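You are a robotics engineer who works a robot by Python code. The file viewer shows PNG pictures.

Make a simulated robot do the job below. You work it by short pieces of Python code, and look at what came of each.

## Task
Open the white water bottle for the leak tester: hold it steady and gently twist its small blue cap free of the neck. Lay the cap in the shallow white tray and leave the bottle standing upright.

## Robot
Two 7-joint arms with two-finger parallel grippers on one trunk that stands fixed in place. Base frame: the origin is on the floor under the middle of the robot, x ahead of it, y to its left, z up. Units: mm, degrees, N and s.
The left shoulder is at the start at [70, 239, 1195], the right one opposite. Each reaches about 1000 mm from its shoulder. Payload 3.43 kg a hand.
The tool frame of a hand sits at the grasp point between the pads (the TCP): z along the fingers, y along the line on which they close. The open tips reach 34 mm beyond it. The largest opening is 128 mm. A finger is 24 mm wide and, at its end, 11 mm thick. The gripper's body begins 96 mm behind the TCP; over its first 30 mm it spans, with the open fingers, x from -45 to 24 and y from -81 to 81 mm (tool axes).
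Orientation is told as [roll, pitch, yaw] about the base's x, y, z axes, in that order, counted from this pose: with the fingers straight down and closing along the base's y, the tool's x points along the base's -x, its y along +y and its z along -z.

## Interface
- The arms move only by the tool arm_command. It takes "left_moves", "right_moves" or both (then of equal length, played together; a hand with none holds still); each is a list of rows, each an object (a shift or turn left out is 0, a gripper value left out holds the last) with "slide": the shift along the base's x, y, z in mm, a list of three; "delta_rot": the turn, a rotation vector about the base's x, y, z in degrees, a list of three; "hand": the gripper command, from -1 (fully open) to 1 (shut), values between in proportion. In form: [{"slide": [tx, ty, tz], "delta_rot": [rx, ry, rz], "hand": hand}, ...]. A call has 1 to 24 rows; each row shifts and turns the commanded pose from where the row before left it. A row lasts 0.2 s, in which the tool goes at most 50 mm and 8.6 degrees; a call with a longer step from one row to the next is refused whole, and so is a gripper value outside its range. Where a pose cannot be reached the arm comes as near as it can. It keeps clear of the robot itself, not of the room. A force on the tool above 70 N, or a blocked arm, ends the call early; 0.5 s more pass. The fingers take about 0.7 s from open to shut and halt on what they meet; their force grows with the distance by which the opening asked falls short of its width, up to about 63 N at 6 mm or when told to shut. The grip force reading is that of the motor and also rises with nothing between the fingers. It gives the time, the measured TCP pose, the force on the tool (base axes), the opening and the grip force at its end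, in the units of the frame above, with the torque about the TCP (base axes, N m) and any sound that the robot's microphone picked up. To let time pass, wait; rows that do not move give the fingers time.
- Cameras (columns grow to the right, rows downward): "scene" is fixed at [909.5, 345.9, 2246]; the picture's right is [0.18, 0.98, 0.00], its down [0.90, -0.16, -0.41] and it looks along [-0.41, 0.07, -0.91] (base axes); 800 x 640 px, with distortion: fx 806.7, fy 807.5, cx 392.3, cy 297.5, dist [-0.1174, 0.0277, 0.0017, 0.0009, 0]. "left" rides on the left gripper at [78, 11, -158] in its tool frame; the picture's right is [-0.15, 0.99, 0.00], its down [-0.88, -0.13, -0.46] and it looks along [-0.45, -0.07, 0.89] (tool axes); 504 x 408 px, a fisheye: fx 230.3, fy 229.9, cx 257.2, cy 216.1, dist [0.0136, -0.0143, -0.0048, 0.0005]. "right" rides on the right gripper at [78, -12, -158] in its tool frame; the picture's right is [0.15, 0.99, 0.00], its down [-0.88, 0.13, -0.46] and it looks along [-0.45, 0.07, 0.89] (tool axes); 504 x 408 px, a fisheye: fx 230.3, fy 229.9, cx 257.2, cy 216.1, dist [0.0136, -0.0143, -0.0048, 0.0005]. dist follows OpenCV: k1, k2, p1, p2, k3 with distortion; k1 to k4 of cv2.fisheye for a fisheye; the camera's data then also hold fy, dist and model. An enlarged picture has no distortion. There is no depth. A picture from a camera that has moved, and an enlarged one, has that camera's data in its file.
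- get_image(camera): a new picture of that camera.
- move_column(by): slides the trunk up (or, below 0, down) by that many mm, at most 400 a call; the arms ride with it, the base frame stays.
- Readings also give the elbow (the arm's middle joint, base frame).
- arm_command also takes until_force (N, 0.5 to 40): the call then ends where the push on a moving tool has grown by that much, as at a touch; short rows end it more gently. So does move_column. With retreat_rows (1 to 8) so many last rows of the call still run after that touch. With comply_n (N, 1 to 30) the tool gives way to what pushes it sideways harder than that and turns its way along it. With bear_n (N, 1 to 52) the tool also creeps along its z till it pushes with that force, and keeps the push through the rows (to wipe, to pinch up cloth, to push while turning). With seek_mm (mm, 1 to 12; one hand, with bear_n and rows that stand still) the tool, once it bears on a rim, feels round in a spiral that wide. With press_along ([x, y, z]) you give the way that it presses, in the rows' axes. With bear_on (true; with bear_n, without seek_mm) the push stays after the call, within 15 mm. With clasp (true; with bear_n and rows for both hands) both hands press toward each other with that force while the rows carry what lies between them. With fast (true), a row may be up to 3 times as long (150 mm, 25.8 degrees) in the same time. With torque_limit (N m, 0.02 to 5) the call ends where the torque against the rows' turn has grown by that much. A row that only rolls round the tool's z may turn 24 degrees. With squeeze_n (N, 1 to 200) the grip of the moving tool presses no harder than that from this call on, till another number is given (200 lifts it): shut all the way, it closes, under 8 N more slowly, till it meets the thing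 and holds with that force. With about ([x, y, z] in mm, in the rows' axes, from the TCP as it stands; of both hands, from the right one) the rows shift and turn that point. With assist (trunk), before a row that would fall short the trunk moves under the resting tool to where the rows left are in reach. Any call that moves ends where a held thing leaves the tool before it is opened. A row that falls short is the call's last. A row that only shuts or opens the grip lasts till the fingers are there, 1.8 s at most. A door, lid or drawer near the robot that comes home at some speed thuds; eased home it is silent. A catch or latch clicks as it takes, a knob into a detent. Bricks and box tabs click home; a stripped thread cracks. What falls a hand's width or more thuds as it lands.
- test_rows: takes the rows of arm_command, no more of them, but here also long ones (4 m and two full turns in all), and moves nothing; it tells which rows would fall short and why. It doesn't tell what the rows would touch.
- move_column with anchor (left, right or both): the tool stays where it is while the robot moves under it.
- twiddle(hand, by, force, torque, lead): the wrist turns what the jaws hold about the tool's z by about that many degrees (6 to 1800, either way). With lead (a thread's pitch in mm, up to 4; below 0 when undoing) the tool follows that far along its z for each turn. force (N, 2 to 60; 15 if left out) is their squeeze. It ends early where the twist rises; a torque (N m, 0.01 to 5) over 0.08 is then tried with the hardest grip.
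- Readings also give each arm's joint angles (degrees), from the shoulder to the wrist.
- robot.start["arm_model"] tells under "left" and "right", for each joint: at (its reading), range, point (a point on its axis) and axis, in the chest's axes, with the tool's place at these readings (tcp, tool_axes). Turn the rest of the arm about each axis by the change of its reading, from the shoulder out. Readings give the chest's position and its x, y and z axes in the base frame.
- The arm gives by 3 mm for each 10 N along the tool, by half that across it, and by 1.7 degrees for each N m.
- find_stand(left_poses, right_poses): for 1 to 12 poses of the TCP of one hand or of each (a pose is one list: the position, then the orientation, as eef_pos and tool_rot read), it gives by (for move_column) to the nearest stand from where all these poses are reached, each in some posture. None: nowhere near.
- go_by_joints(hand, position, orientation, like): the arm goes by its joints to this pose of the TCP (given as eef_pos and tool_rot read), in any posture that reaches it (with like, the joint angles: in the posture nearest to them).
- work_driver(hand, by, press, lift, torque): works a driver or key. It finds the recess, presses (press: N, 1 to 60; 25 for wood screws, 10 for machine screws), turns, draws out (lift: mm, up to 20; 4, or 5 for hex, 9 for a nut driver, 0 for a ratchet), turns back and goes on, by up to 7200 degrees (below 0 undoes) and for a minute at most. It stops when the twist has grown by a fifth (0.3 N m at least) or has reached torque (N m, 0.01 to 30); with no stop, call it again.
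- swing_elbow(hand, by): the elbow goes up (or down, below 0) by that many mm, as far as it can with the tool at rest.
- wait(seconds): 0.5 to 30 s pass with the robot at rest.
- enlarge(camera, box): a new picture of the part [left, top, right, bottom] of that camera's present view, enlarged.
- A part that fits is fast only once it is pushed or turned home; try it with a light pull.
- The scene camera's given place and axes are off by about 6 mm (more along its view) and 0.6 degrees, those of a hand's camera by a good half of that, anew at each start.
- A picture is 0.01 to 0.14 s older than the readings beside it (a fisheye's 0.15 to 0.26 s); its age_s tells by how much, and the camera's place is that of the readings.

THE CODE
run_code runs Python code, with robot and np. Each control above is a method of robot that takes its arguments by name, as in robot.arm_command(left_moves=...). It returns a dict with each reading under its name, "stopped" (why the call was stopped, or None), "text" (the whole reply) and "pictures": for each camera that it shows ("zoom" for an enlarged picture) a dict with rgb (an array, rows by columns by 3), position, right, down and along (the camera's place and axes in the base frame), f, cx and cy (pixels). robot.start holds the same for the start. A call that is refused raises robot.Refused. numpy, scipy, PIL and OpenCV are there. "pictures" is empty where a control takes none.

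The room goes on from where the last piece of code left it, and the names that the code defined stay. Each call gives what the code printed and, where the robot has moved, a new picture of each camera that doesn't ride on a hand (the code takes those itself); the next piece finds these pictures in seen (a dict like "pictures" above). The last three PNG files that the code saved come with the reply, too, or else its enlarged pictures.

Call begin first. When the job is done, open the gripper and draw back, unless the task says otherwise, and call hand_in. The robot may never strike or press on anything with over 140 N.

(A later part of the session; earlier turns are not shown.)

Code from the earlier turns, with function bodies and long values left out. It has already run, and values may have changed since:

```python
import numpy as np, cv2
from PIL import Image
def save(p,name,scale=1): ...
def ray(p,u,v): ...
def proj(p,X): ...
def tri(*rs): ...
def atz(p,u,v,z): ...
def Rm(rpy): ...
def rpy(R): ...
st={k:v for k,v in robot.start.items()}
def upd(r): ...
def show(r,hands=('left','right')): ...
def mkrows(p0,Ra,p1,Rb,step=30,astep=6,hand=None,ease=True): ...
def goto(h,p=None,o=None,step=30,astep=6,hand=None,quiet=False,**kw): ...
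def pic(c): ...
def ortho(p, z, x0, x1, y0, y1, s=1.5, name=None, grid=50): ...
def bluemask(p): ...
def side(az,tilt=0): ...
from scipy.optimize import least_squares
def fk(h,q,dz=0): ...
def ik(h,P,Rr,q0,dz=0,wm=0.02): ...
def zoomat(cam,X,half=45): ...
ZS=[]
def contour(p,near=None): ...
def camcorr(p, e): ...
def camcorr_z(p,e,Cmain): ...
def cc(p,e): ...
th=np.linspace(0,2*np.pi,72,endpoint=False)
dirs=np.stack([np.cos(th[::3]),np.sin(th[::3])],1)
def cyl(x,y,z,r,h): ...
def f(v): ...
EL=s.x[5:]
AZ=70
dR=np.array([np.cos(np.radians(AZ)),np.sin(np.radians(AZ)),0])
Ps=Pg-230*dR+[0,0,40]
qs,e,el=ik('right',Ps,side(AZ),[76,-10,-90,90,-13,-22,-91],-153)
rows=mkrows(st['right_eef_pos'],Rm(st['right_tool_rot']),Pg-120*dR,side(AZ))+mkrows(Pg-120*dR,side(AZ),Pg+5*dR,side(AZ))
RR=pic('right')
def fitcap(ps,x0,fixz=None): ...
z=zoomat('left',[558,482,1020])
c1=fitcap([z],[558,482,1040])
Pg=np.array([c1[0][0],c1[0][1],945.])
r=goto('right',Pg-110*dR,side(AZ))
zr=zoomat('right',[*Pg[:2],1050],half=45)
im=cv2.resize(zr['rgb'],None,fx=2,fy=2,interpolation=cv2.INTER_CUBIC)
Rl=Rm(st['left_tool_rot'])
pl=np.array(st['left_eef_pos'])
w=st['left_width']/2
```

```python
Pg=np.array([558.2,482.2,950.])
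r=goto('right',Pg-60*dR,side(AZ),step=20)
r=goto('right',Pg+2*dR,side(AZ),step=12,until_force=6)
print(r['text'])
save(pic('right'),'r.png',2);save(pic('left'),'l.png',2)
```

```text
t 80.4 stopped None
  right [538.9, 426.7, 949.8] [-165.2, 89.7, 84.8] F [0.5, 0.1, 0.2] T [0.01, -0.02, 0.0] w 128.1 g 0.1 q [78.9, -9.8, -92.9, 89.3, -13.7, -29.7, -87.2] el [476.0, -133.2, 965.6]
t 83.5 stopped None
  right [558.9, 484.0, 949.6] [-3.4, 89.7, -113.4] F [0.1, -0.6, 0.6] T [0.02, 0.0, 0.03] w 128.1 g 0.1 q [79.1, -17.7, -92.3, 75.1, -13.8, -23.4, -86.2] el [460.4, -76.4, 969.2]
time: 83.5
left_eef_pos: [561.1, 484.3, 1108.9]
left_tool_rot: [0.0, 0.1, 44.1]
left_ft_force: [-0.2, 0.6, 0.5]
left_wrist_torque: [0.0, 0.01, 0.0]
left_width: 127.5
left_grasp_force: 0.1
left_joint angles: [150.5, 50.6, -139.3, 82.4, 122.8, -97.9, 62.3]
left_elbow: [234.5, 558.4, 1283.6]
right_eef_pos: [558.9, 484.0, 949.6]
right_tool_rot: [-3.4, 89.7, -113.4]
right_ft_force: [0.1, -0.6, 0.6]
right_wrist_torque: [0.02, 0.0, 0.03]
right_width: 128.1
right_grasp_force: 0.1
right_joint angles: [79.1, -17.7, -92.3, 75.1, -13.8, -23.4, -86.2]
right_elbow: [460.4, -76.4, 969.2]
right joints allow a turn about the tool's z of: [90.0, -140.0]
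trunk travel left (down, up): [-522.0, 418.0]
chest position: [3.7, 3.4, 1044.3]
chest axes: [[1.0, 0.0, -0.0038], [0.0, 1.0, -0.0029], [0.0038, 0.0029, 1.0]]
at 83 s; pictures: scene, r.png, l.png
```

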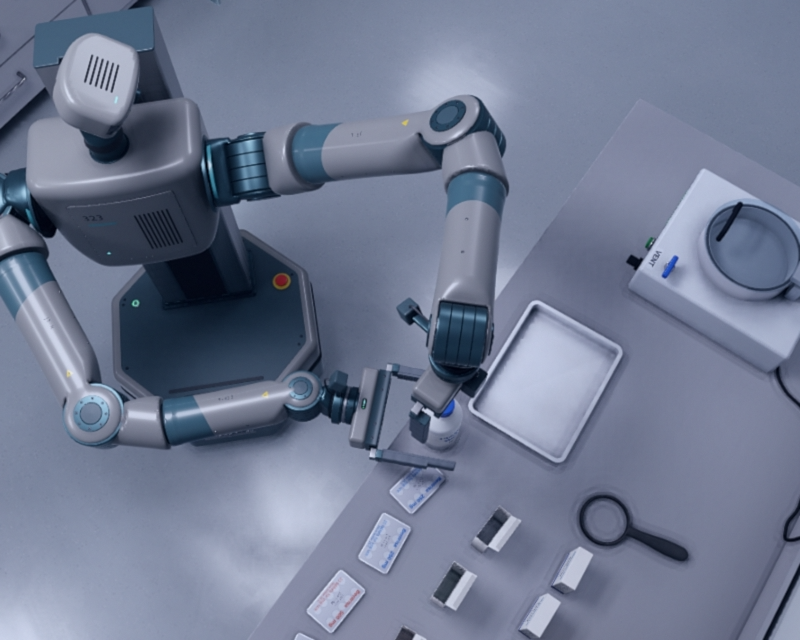

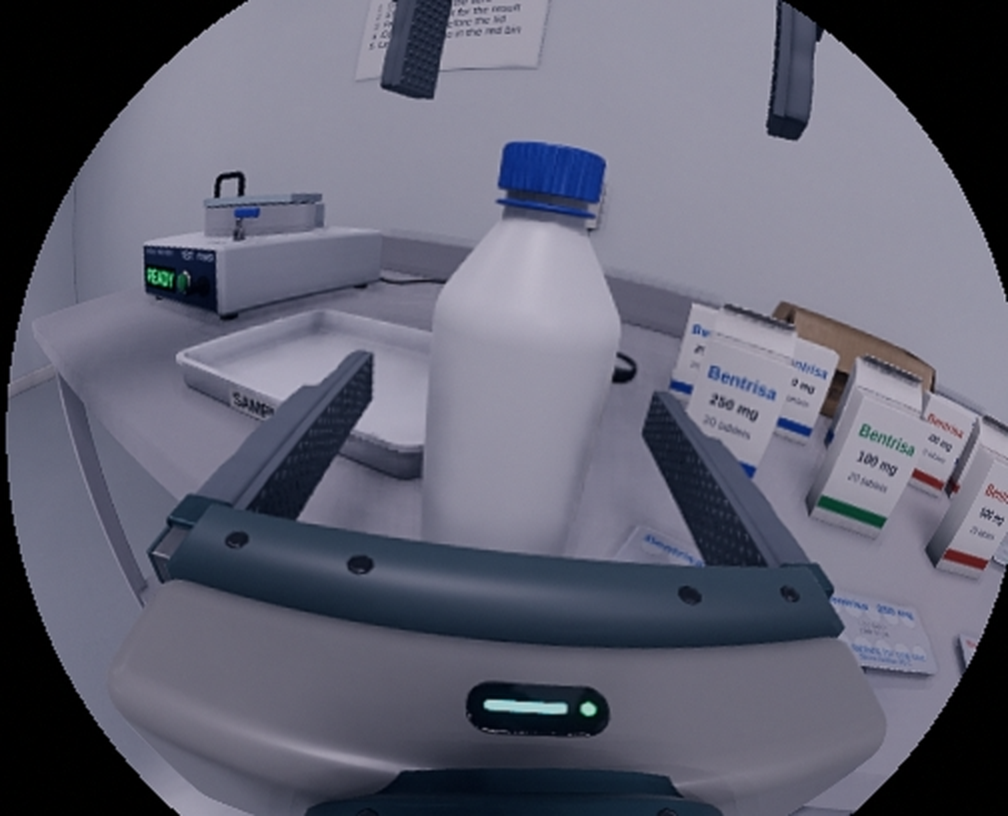

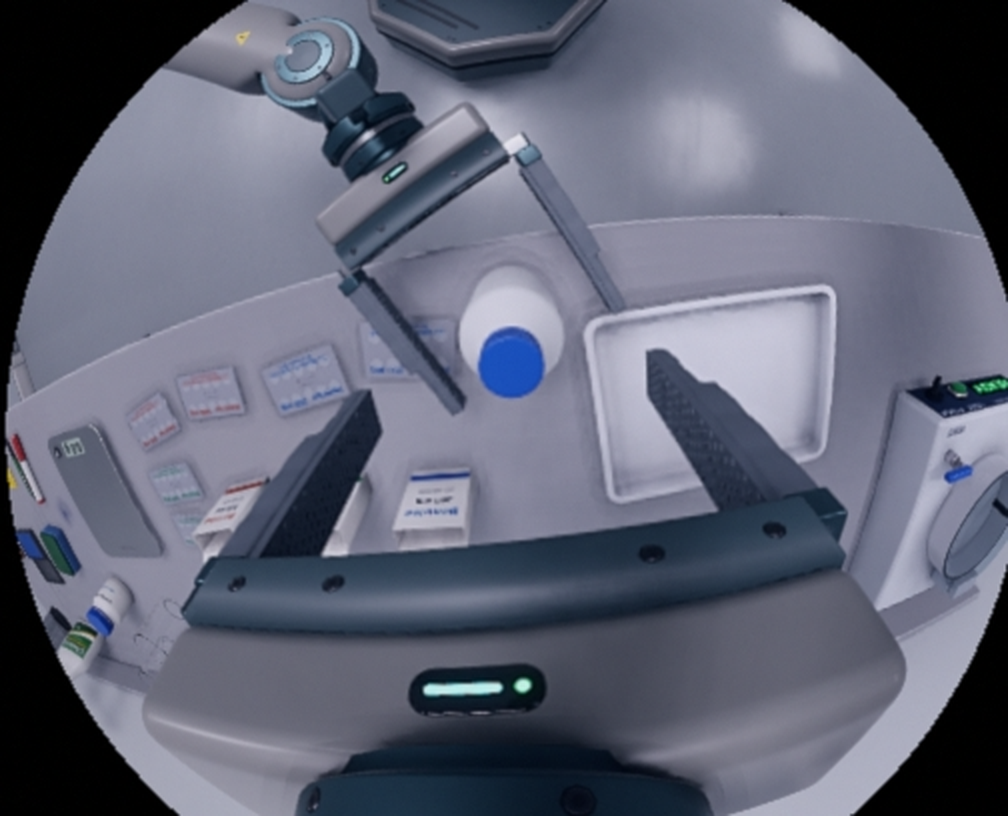

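```python
r=upd(robot.arm_command(right_moves=[{'hand':-0.6},{'hand':-0.35},{'hand':-0.2},{}],squeeze_n=30));show(r,('right',))
r=upd(robot.arm_command(right_moves=[{'hand':1}]+[{}]*4,squeeze_n=30));show(r)
z=zoomat('left',[558,482,1020]);c2=fitcap([z],[558,482,1040]);print(c2)
save(pic('right'),'r.png',2);save(z,'z.png')
```

```text
t 86.5 stopped None
  right [559.0, 482.4, 949.2] [-17.0, 89.4, -127.1] F [0.7, 0.2, 0.1] T [-0.01, -0.01, 0.0] w 77.2 g 0.0 q [79.4, -17.8, -92.4, 75.0, -13.5, -23.3, -86.1] el [460.7, -75.6, 971.2]
t 88.3 stopped None
  left [561.1, 484.0, 1109.0] [0.0, 0.0, 44.1] F [0.6, 0.7, -0.4] T [-0.02, -0.02, 0.01] w 127.5 g 0.0 q [150.5, 50.6, -139.3, 82.4, 122.8, -97.9, 62.2] el [234.5, 558.4, 1283.6]
  right [558.7, 482.5, 949.5] [1.4, 89.7, -108.6] F [0.3, -0.9, 2.7] T [0.07, -0.04, 0.02] w 65.1 g 30.2 q [79.1, -17.8, -92.3, 74.9, -13.9, -23.2, -86.1] el [463.2, -75.9, 969.4]
(array([559.1, 481.7,  17.5,  20.6]), 0.22)
at 88 s; pictures: scene, r.png, z.png
```

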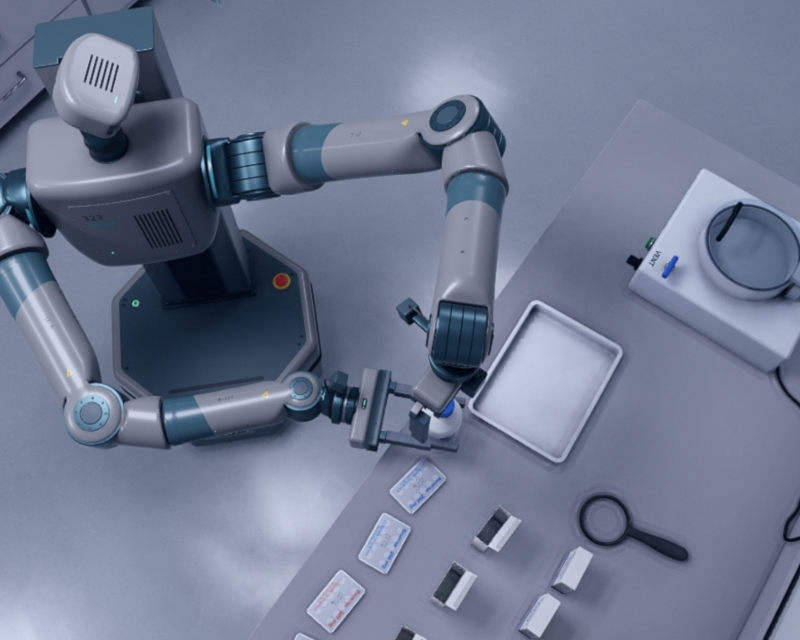

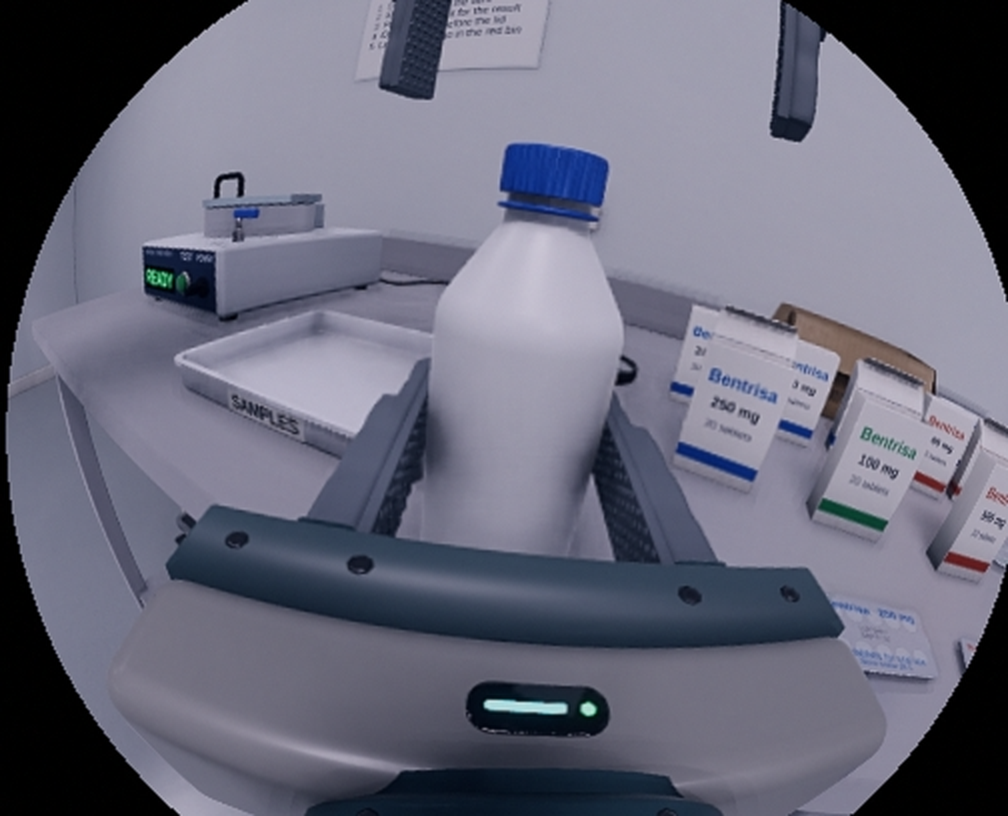

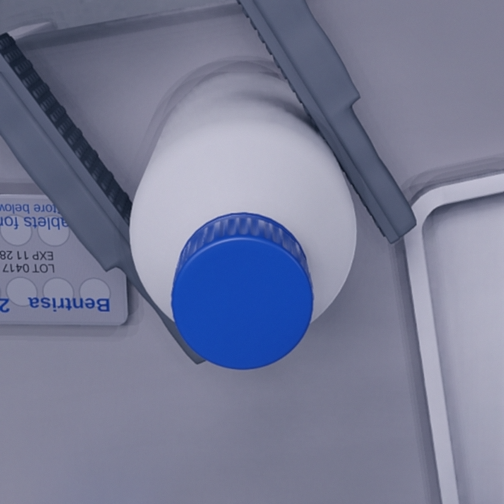

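```python
C=np.array([559.5,481.8])
r=goto('left',[*C,1100],[0,0,-20],astep=8,hand=0.15)
r=goto('left',[*C,1071.5],[0,0,-20],step=6,until_force=4)
print(r['text'])
def sidezoom(name='z.png',half=50,zc=1045):
    zr=zoomat('right',[*C,zc],half=half)
    if name: save(zr,name,2)
    return zr
zr=sidezoom()
zl=zoomat('left',[*C,1040],half=50);save(zl,'zl.png');print(fitcap([zl],[*C,1040]))
```

```text
t 91.4 stopped None
  left [557.2, 481.5, 1100.0] [0.0, -0.1, -20.1] F [-0.9, -0.4, 0.5] T [0.02, 0.02, 0.03] w 82.6 g 0.0 q [141.6, 55.8, -122.2, 83.8, 115.1, -105.1, 3.2] el [244.2, 576.3, 1240.5]
t 93.4 stopped None
  left [562.9, 481.4, 1072.1] [0.2, 0.2, -20.2] F [0.9, -0.7, -0.2] T [0.04, 0.0, 0.01] w 55.4 g 0.0 q [139.5, 57.2, -122.2, 86.3, 113.7, -102.9, 4.2] el [249.5, 585.0, 1220.8]
time: 93.4
left_eef_pos: [562.9, 481.4, 1072.1]
left_tool_rot: [0.2, 0.2, -20.2]
left_ft_force: [0.9, -0.7, -0.2]
left_wrist_torque: [0.04, 0.0, 0.01]
left_width: 55.4
left_grasp_force: 0.0
left_joint angles: [139.5, 57.2, -122.2, 86.3, 113.7, -102.9, 4.2]
left_elbow: [249.5, 585.0, 1220.8]
right_eef_pos: [558.7, 482.5, 949.5]
right_tool_rot: [1.3, 89.8, -108.9]
right_ft_force: [0.2, -0.4, 1.8]
right_wrist_torque: [0.08, 0.0, -0.03]
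right_width: 65.1
right_grasp_force: 30.6
right_joint angles: [79.6, -17.8, -92.3, 75.1, -13.5, -23.4, -86.1]
right_elbow: [463.2, -75.9, 969.4]
left joints allow a turn about the tool's z of: [180.0, -170.0]
trunk travel left (down, up): [-522.0, 418.0]
chest position: [3.9, 3.6, 1040.2]
chest axes: [[1.0, 0.0, -0.0038], [0.0, 1.0, -0.0026], [0.0038, 0.0026, 1.0]]
(array([560.9, 480. ,  17.5,  31.1]), 2.92)
at 93 s; pictures: scene, z.png, zl.png
```

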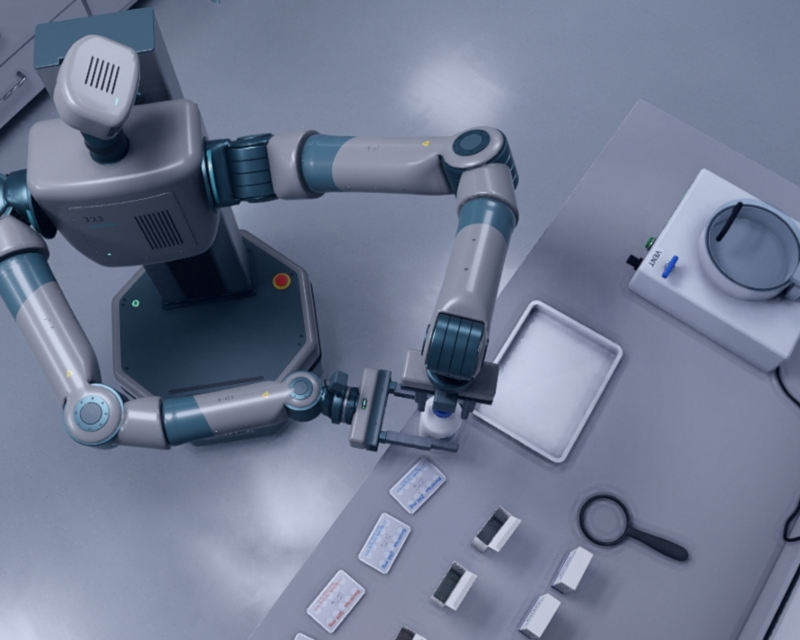

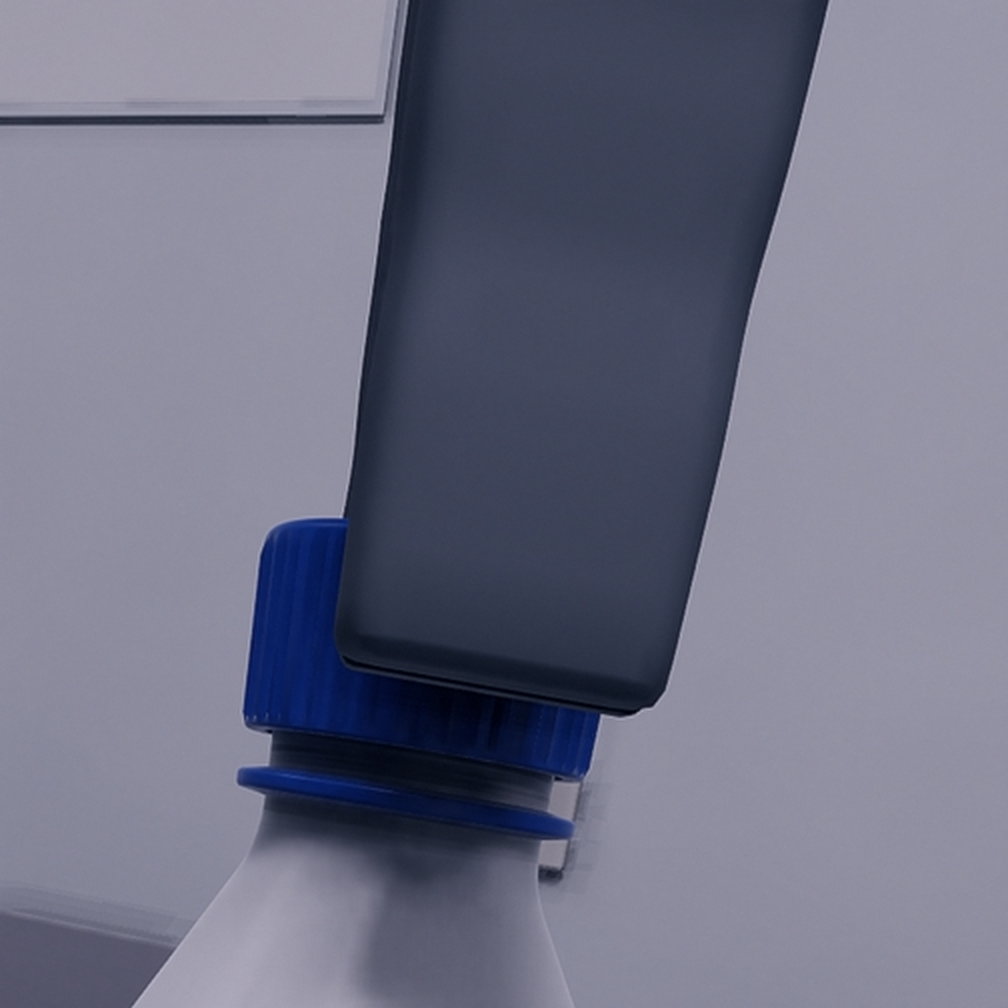

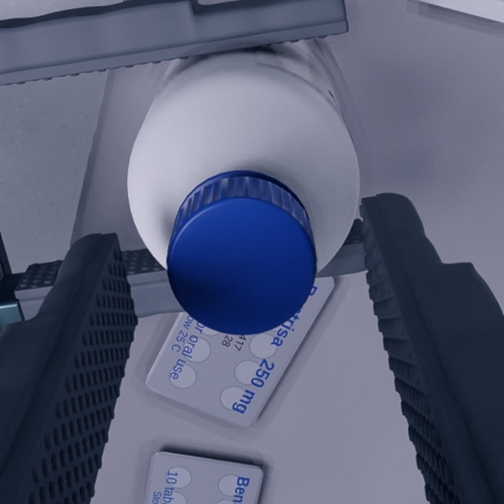

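```python
def nudge(h,d=(0,0,0),rot=(0,0,0),n=2,rest=3,**kw):
    rows=[{'slide':(np.array(d,float)/n).tolist(),'delta_rot':(np.array(rot,float)/n).tolist()}]*n+[{}]*rest
    return upd(robot.arm_command(**{h+'_moves':rows},**kw))
r=nudge('left',rest=2);show(r,('left',))
d=np.array([*C,1070.8])-st['left_eef_pos'];print(d)
r=nudge('left',d*[0.8,0.8,1]);show(r,('left',))
zr=sidezoom('z1.png')
```

```text
t 94.2 stopped None
  left [561.4, 482.1, 1069.6] [0.2, 0.1, -20.2] F [0.2, 0.3, -0.2] T [-0.02, -0.01, 0.01] w 54.5 g 0.1 q [139.4, 57.3, -122.1, 86.4, 113.7, -102.8, 4.2] el [248.1, 583.1, 1221.2]
[-1.9 -0.3  1.2]
t 95.3 stopped None
  left [559.1, 482.9, 1070.5] [0.1, 0.1, -20.2] F [-0.1, -0.4, -0.3] T [0.0, 0.0, -0.04] w 54.5 g 0.0 q [139.6, 57.5, -122.1, 86.6, 113.7, -103.0, 4.4] el [249.1, 584.9, 1222.2]
at 95 s; pictures: scene, z1.png
```

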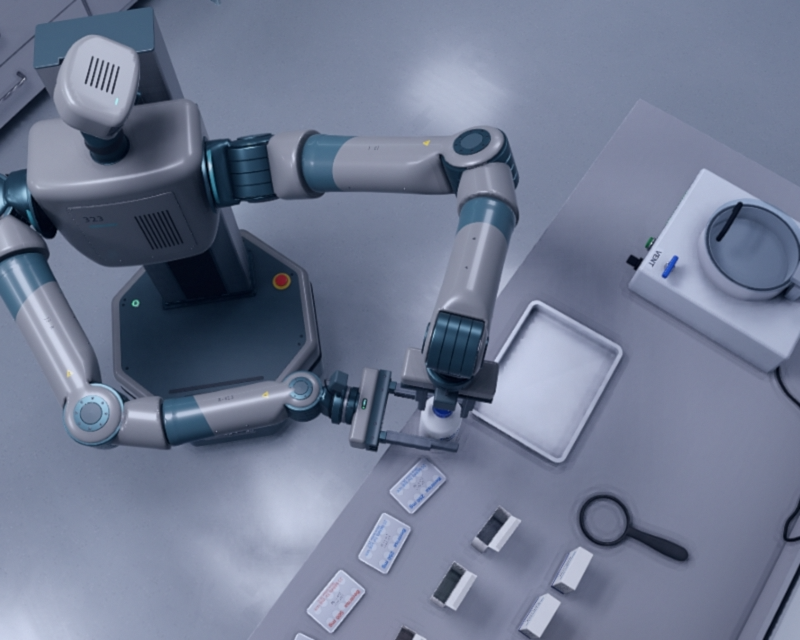

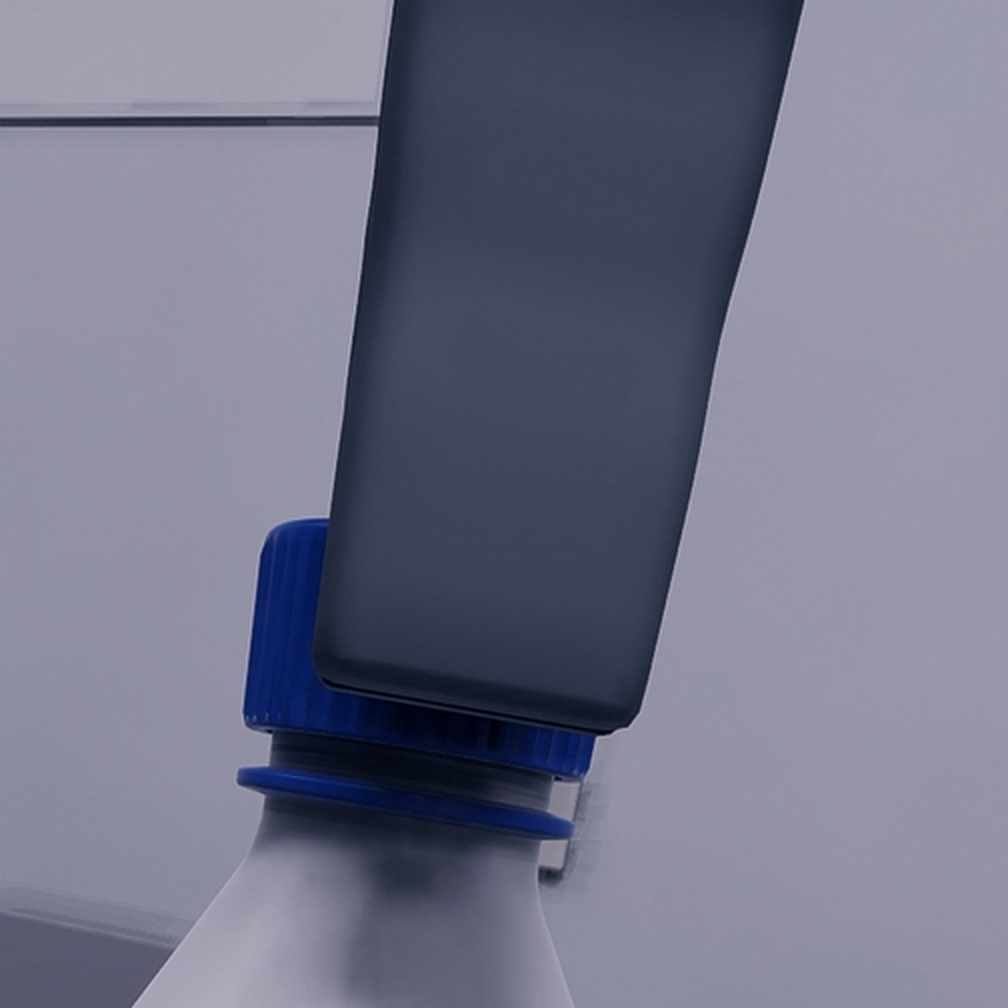

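```python
def grip(h,v,n=4,**kw): return upd(robot.arm_command(**{h+'_moves':[{'hand':v}]+[{}]*n},**kw))
r=grip('left',1,squeeze_n=15);r=nudge('left',n=1,rest=4);show(r)
r=grip('left',0.25,n=2)
r=upd(robot.arm_command(left_moves=[{'delta_rot':[0,0,-15]}]*6+[{}]*3));show(r,('left',))
zr=sidezoom('z1.png',half=60)
r=grip('left',1,squeeze_n=15);r=nudge('left',n=1,rest=4);show(r)
zr=sidezoom('z2.png',half=60)
```

```text
t 99.2 stopped None
  left [559.2, 482.7, 1070.7] [-0.2, 0.1, -20.0] F [0.6, 0.6, 0.8] T [-0.01, -0.04, 0.0] w 32.6 g 13.7 q [139.5, 57.5, -121.9, 86.5, 113.8, -103.1, 4.3] el [249.1, 584.9, 1222.2]
  right [558.6, 482.6, 949.5] [3.3, 89.6, -106.8] F [-0.1, -0.5, 1.1] T [0.0, 0.0, -0.02] w 65.1 g 30.5 q [79.7, -17.8, -92.3, 75.1, -13.4, -23.4, -86.1] el [463.2, -75.9, 969.4]
t 102.6 stopped None
  left [559.2, 482.5, 1070.9] [0.2, 0.0, -109.8] F [0.8, -0.4, -0.5] T [0.0, -0.02, 0.02] w 47.7 g 0.0 q [134.2, 59.3, -113.1, 87.0, 110.6, -106.3, -83.7] el [256.8, 592.1, 1203.2]
t 105.8 stopped None
  left [559.8, 481.9, 1072.5] [0.0, -0.2, -110.0] F [-2.7, 1.5, 0.5] T [-0.01, 0.08, -0.03] w 32.9 g 16.4 q [134.0, 59.1, -113.1, 86.6, 110.8, -106.7, -83.9] el [254.2, 592.6, 1205.2]
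  right [559.4, 482.3, 949.6] [-41.2, 89.7, -151.2] F [2.0, -1.3, 1.5] T [0.1, 0.07, 0.02] w 65.1 g 31.0 q [79.4, -17.8, -92.2, 75.0, -13.5, -23.2, -86.0] el [460.3, -77.3, 967.4]
at 106 s; pictures: scene, z1.png, z2.png
```

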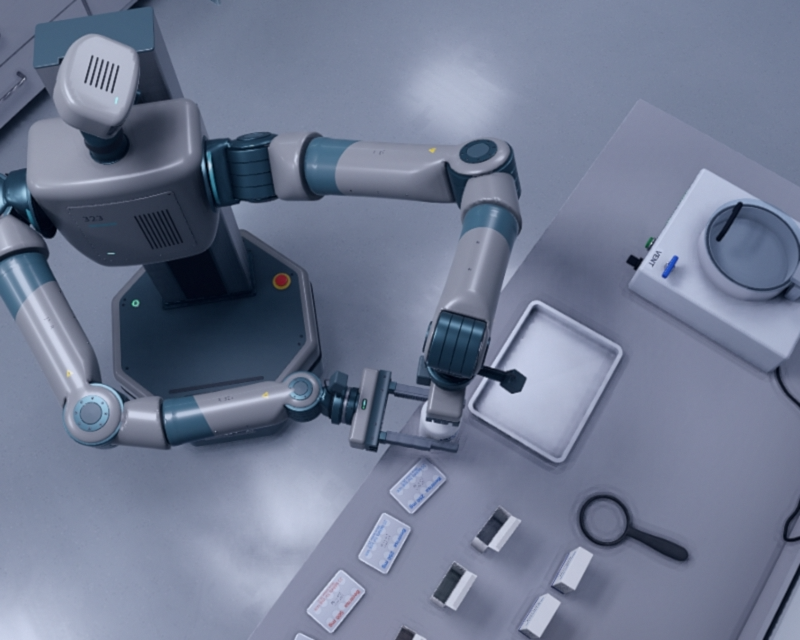

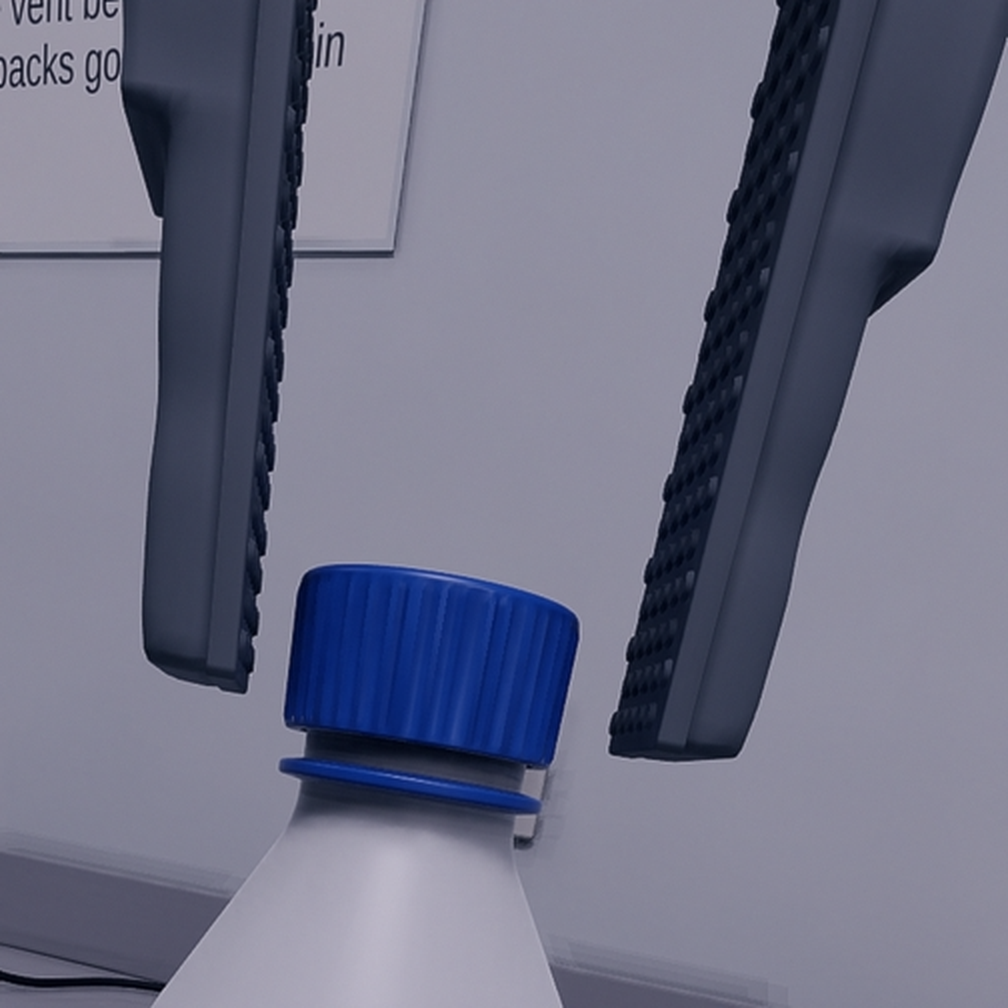

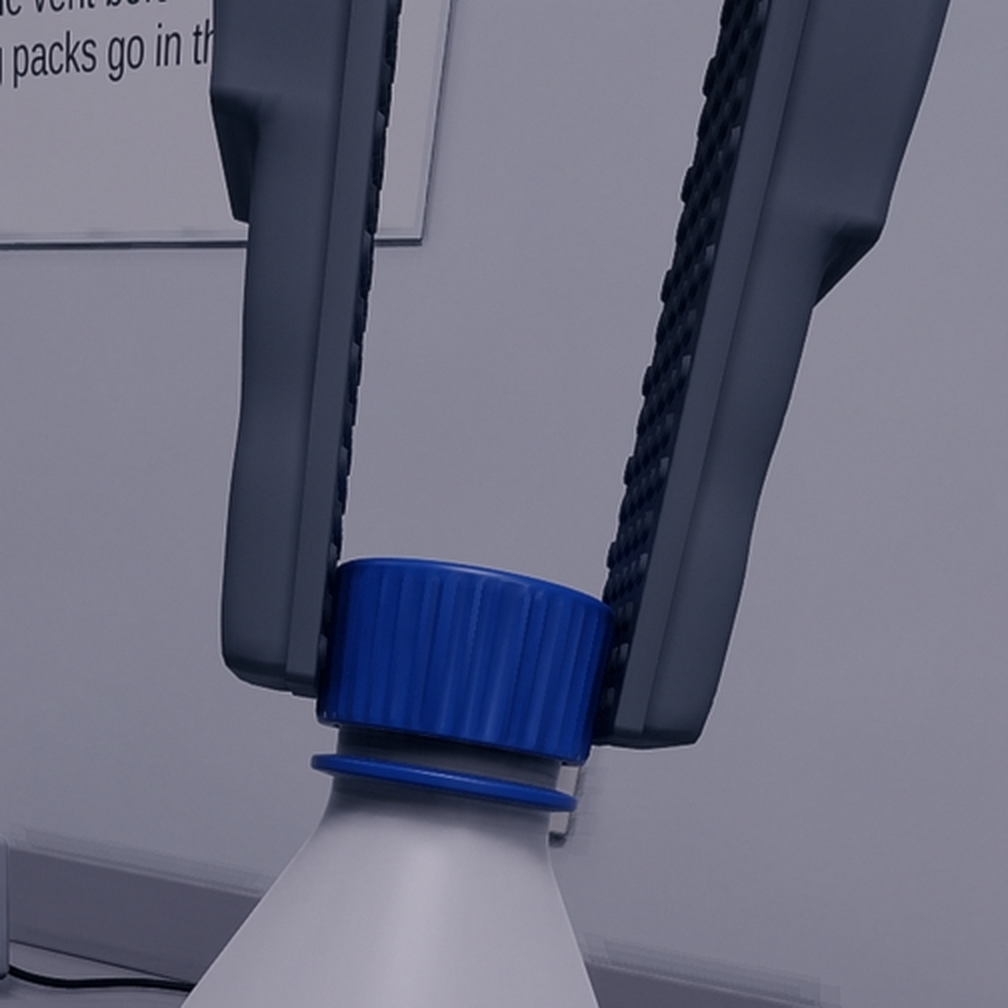

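```python
r=grip('left',0.3,n=2)
r=nudge('left',[-1.0,0.5,-0.8]);show(r,('left',))
r=grip('left',1,squeeze_n=30);r=nudge('left',n=1,rest=3);show(r)
S_a=robot.enlarge(camera='scene',box=[390,370,490,450])['pictures']['zoom']
za=sidezoom('z1.png',half=60)
def brief(r):
    print('yaw',r['left_tool_rot'][2],'pos',r['left_eef_pos'],'F',r['left_ft_force'],'T',r['left_wrist_torque'],'w',r['left_width'],'| R F',r['right_ft_force'],'T',r['right_wrist_torque'],r['stopped'],[l for l in r['text'].split('\n') if 'sound' in l.lower() or 'hear' in l.lower()])
for i in range(5):
    r=upd(robot.arm_command(left_moves=[{'delta_rot':[0,0,2],'slide':[0,0,2/360*3]}]*3,torque_limit=1.2));brief(r)
    if r['stopped']:break
zb=sidezoom('z2.png',half=60)
```

```text
t 107.9 stopped None
  left [558.6, 482.3, 1071.5] [0.3, -0.2, -109.9] F [-1.1, -0.5, 0.0] T [0.0, 0.01, 0.0] w 45.0 g 0.1 q [134.1, 59.6, -112.9, 87.2, 110.6, -106.4, -83.7] el [253.5, 592.6, 1202.8]
t 110.6 stopped None
  left [558.4, 482.4, 1071.2] [0.3, -0.2, -109.9] F [-0.6, -0.3, 0.5] T [0.02, -0.04, -0.01] w 32.6 g 30.9 q [134.0, 59.6, -112.8, 87.2, 110.6, -106.5, -83.7] el [253.5, 592.6, 1202.8]
  right [558.9, 482.7, 949.6] [4.8, 89.5, -105.2] F [1.5, -0.3, 2.2] T [-0.03, -0.03, -0.01] w 65.1 g 31.2 q [79.6, -17.8, -92.4, 75.0, -13.4, -23.3, -86.1] el [461.4, -77.0, 971.6]
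yaw -105.5 pos [558.5, 482.4, 1071.3] F [-1.8, -0.5, 1.2] T [0.01, 0.03, -0.77] w 32.6 | R F [3.6, 2.4, 1.4] T [-0.01, 0.02, 0.75] None []
yaw -99.2 pos [558.6, 482.4, 1071.5] F [-1.2, -0.7, 1.0] T [0.02, -0.02, -0.69] w 32.6 | R F [0.5, 2.2, 1.1] T [0.04, -0.03, 0.71] None []
yaw -92.7 pos [559.1, 482.6, 1071.6] F [-1.6, -1.1, 0.4] T [0.01, 0.0, -0.42] w 32.6 | R F [0.6, 2.0, 2.2] T [0.06, 0.06, 0.52] None []
yaw -86.4 pos [559.2, 482.3, 1072.7] F [-1.9, -0.6, 0.6] T [0.05, 0.02, -0.19] w 32.6 | R F [1.3, 1.6, 1.8] T [-0.02, 0.1, 0.27] None []
yaw -80.2 pos [558.3, 482.3, 1071.6] F [-0.3, -0.7, 2.8] T [0.03, -0.03, -0.05] w 32.6 | R F [0.6, 1.5, 1.1] T [0.07, 0.04, 0.08] None []
at 116 s; pictures: scene, z1.png, z2.png
```

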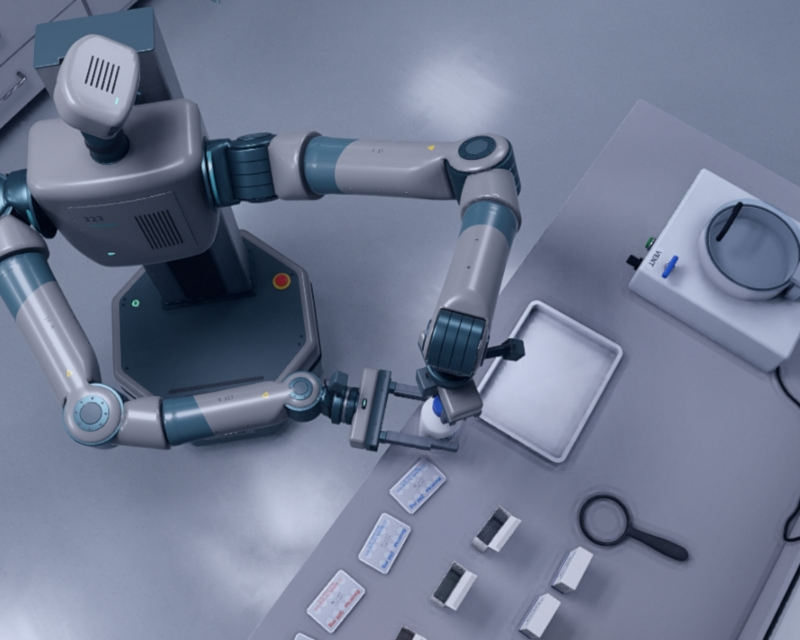

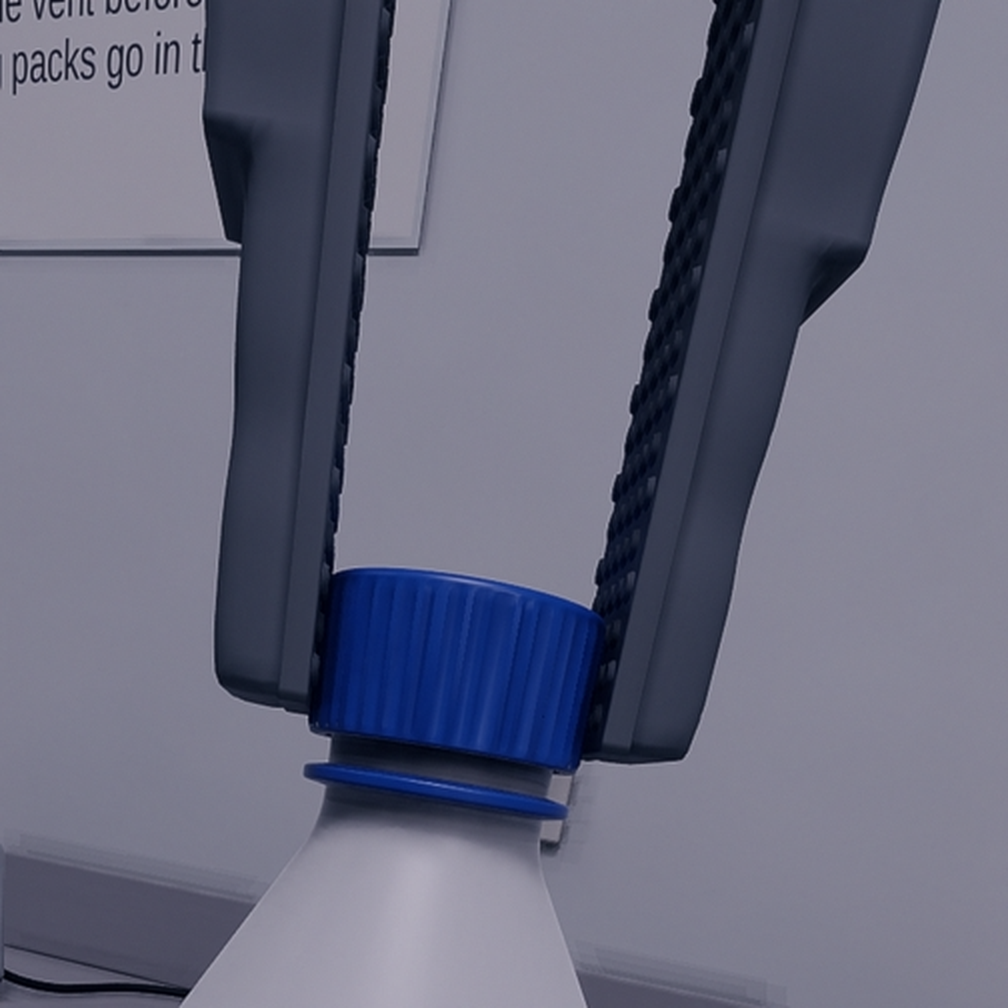

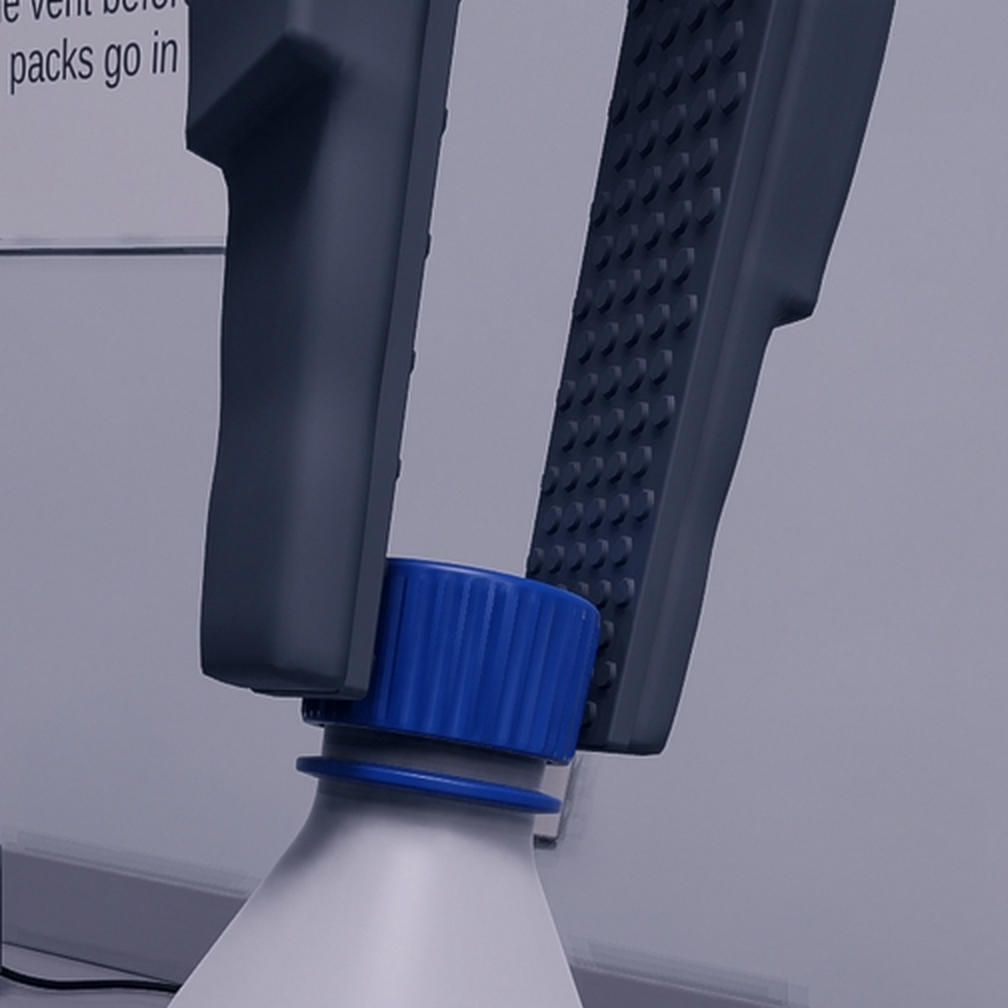

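```python
turned=30
def turn(deg,pitch=3,fz_t=0.0):
    global turned
    n=int(np.ceil(deg/9))
    fz=st['left_ft_force'][2]
    dz=deg/360*pitch+np.clip((fz-fz_t)*0.15,-0.6,0.6)
    r=upd(robot.arm_command(left_moves=[{'delta_rot':[0,0,deg/n],'slide':[0,0,dz/n]}]*n+[{}]*2,torque_limit=0.6));turned+=deg
    print(turned,round(dz,2),end=' ');brief(r);return r
for i in range(5):
    r=turn(42)
    if r['stopped']:break
print(st['left_joint angles'])
zb=sidezoom('z2.png',half=60)
```

```text
72 0.77 yaw -38.0 pos [559.7, 482.3, 1073.5] F [-1.1, -1.1, 0.8] T [0.0, -0.02, -0.02] w 32.6 | R F [0.5, 1.6, 2.0] T [-0.05, 0.04, 0.05] None []
114 0.47 yaw 4.1 pos [559.6, 482.2, 1073.9] F [-1.0, -0.9, 1.2] T [0.07, 0.0, -0.05] w 32.6 | R F [-0.2, 1.2, 2.1] T [-0.01, -0.01, 0.07] None []
156 0.53 yaw 46.0 pos [558.5, 482.0, 1073.6] F [-0.3, -1.6, 0.7] T [0.04, 0.02, -0.03] w 32.6 | R F [0.0, 1.1, 1.7] T [-0.01, 0.0, 0.03] None []
198 0.45 yaw 88.2 pos [558.4, 481.9, 1074.0] F [-0.8, -0.2, 2.8] T [0.02, 0.0, 0.0] w 32.6 | R F [-0.7, 1.8, 1.8] T [0.0, -0.05, 0.03] None []
240 0.77 yaw 129.8 pos [558.5, 482.9, 1073.9] F [-0.5, -0.8, -2.3] T [0.06, 0.0, -0.05] w 32.6 | R F [0.2, 1.7, 2.8] T [-0.08, 0.03, 0.06] None []
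[143.9, 55.8, -129.3, 86.2, 117.0, -100.1, 152.4]
at 123 s; pictures: scene, z2.png
```

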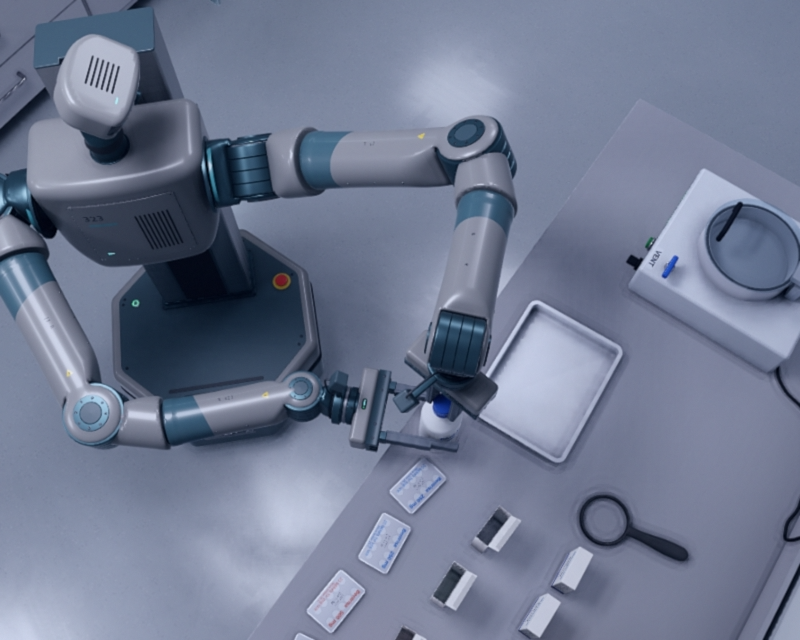

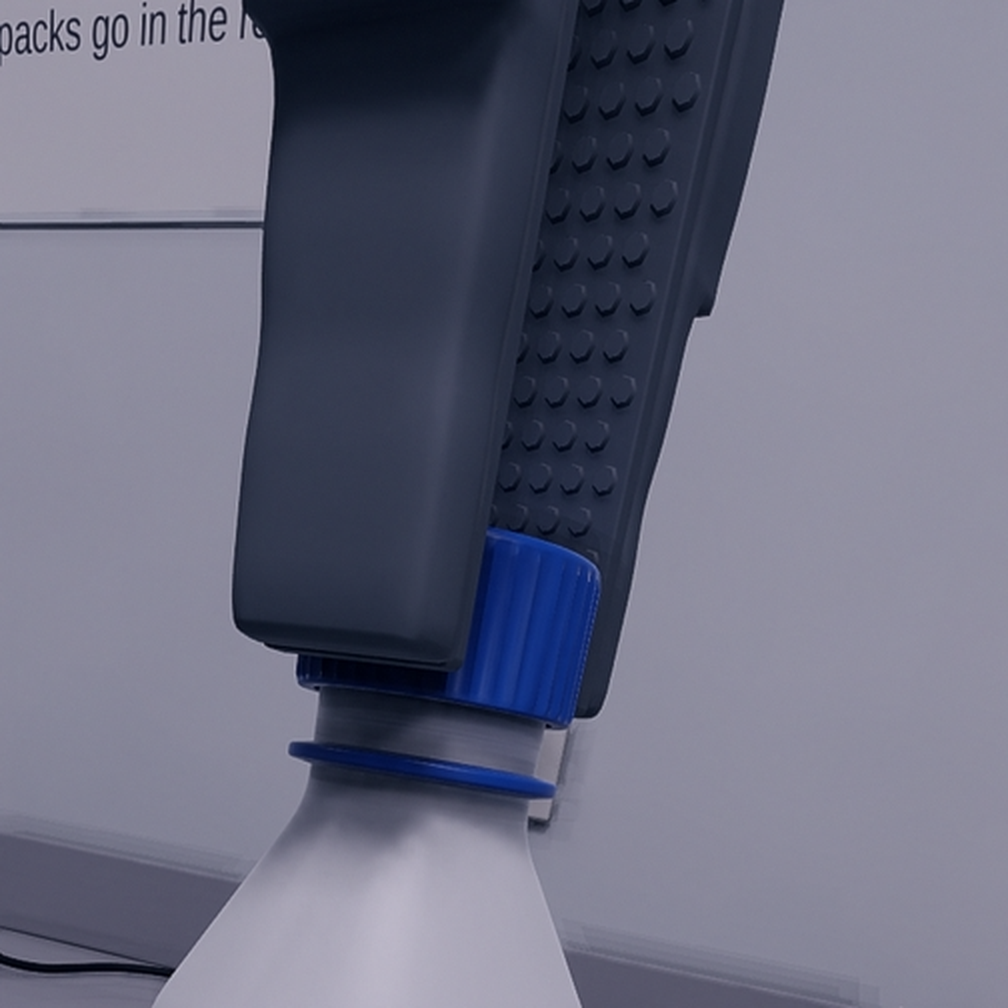

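```python
r=nudge('left',[0,0,-0.4],n=1,rest=1)
r=grip('left',0.27,n=2);brief(r)
r=upd(robot.arm_command(left_moves=[{'delta_rot':[0,0,-15]}]*18+[{}]*3));brief(r);print(st['left_joint angles'])
zb=sidezoom('z1.png',half=60)
r=grip('left',1,squeeze_n=18);brief(r)
for i in range(4):
    r=turn(40,pitch=4,fz_t=-1.0)
    if r['stopped']:break
zb=sidezoom('z2.png',half=60)
```

```text
yaw 130.1 pos [558.2, 482.9, 1073.5] F [0.2, -0.4, 0.4] T [0.0, -0.03, 0.02] w 46.3 | R F [-0.9, -0.2, 2.1] T [0.05, -0.07, 0.05] None []
yaw -139.9 pos [557.7, 482.6, 1074.2] F [0.4, 0.6, 0.0] T [-0.01, 0.03, 0.03] w 46.3 | R F [-0.3, -0.5, 2.6] T [0.01, -0.04, 0.01] None []
[129.8, 60.1, -105.7, 86.6, 108.6, -109.7, -112.9]
yaw -139.9 pos [557.9, 482.2, 1074.5] F [0.1, -1.4, 0.3] T [0.0, -0.04, -0.02] w 32.5 | R F [-0.5, 0.5, 2.4] T [0.04, -0.04, 0.01] None []
280 0.64 yaw -99.9 pos [558.5, 482.6, 1075.2] F [-0.5, -0.7, 0.9] T [-0.04, 0.06, 0.0] w 32.5 | R F [-0.4, -0.6, 1.6] T [0.07, -0.03, 0.0] None []
320 0.73 yaw -59.7 pos [558.2, 482.3, 1075.1] F [-1.1, 0.0, 0.3] T [-0.04, -0.02, 0.01] w 32.5 | R F [0.4, 0.1, 2.8] T [0.02, -0.02, -0.01] None []
360 0.64 yaw -20.0 pos [558.3, 482.7, 1075.5] F [0.3, -0.6, 0.0] T [-0.02, 0.01, 0.01] w 32.5 | R F [0.0, 0.6, 2.5] T [0.03, -0.03, 0.01] None []
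400 0.59 yaw 20.2 pos [558.2, 483.3, 1076.2] F [0.0, 0.0, -0.2] T [0.02, 0.01, -0.02] w 32.5 | R F [0.2, 0.3, 2.3] T [-0.01, -0.01, 0.01] None []
at 138 s; pictures: scene, z1.png, z2.png
```

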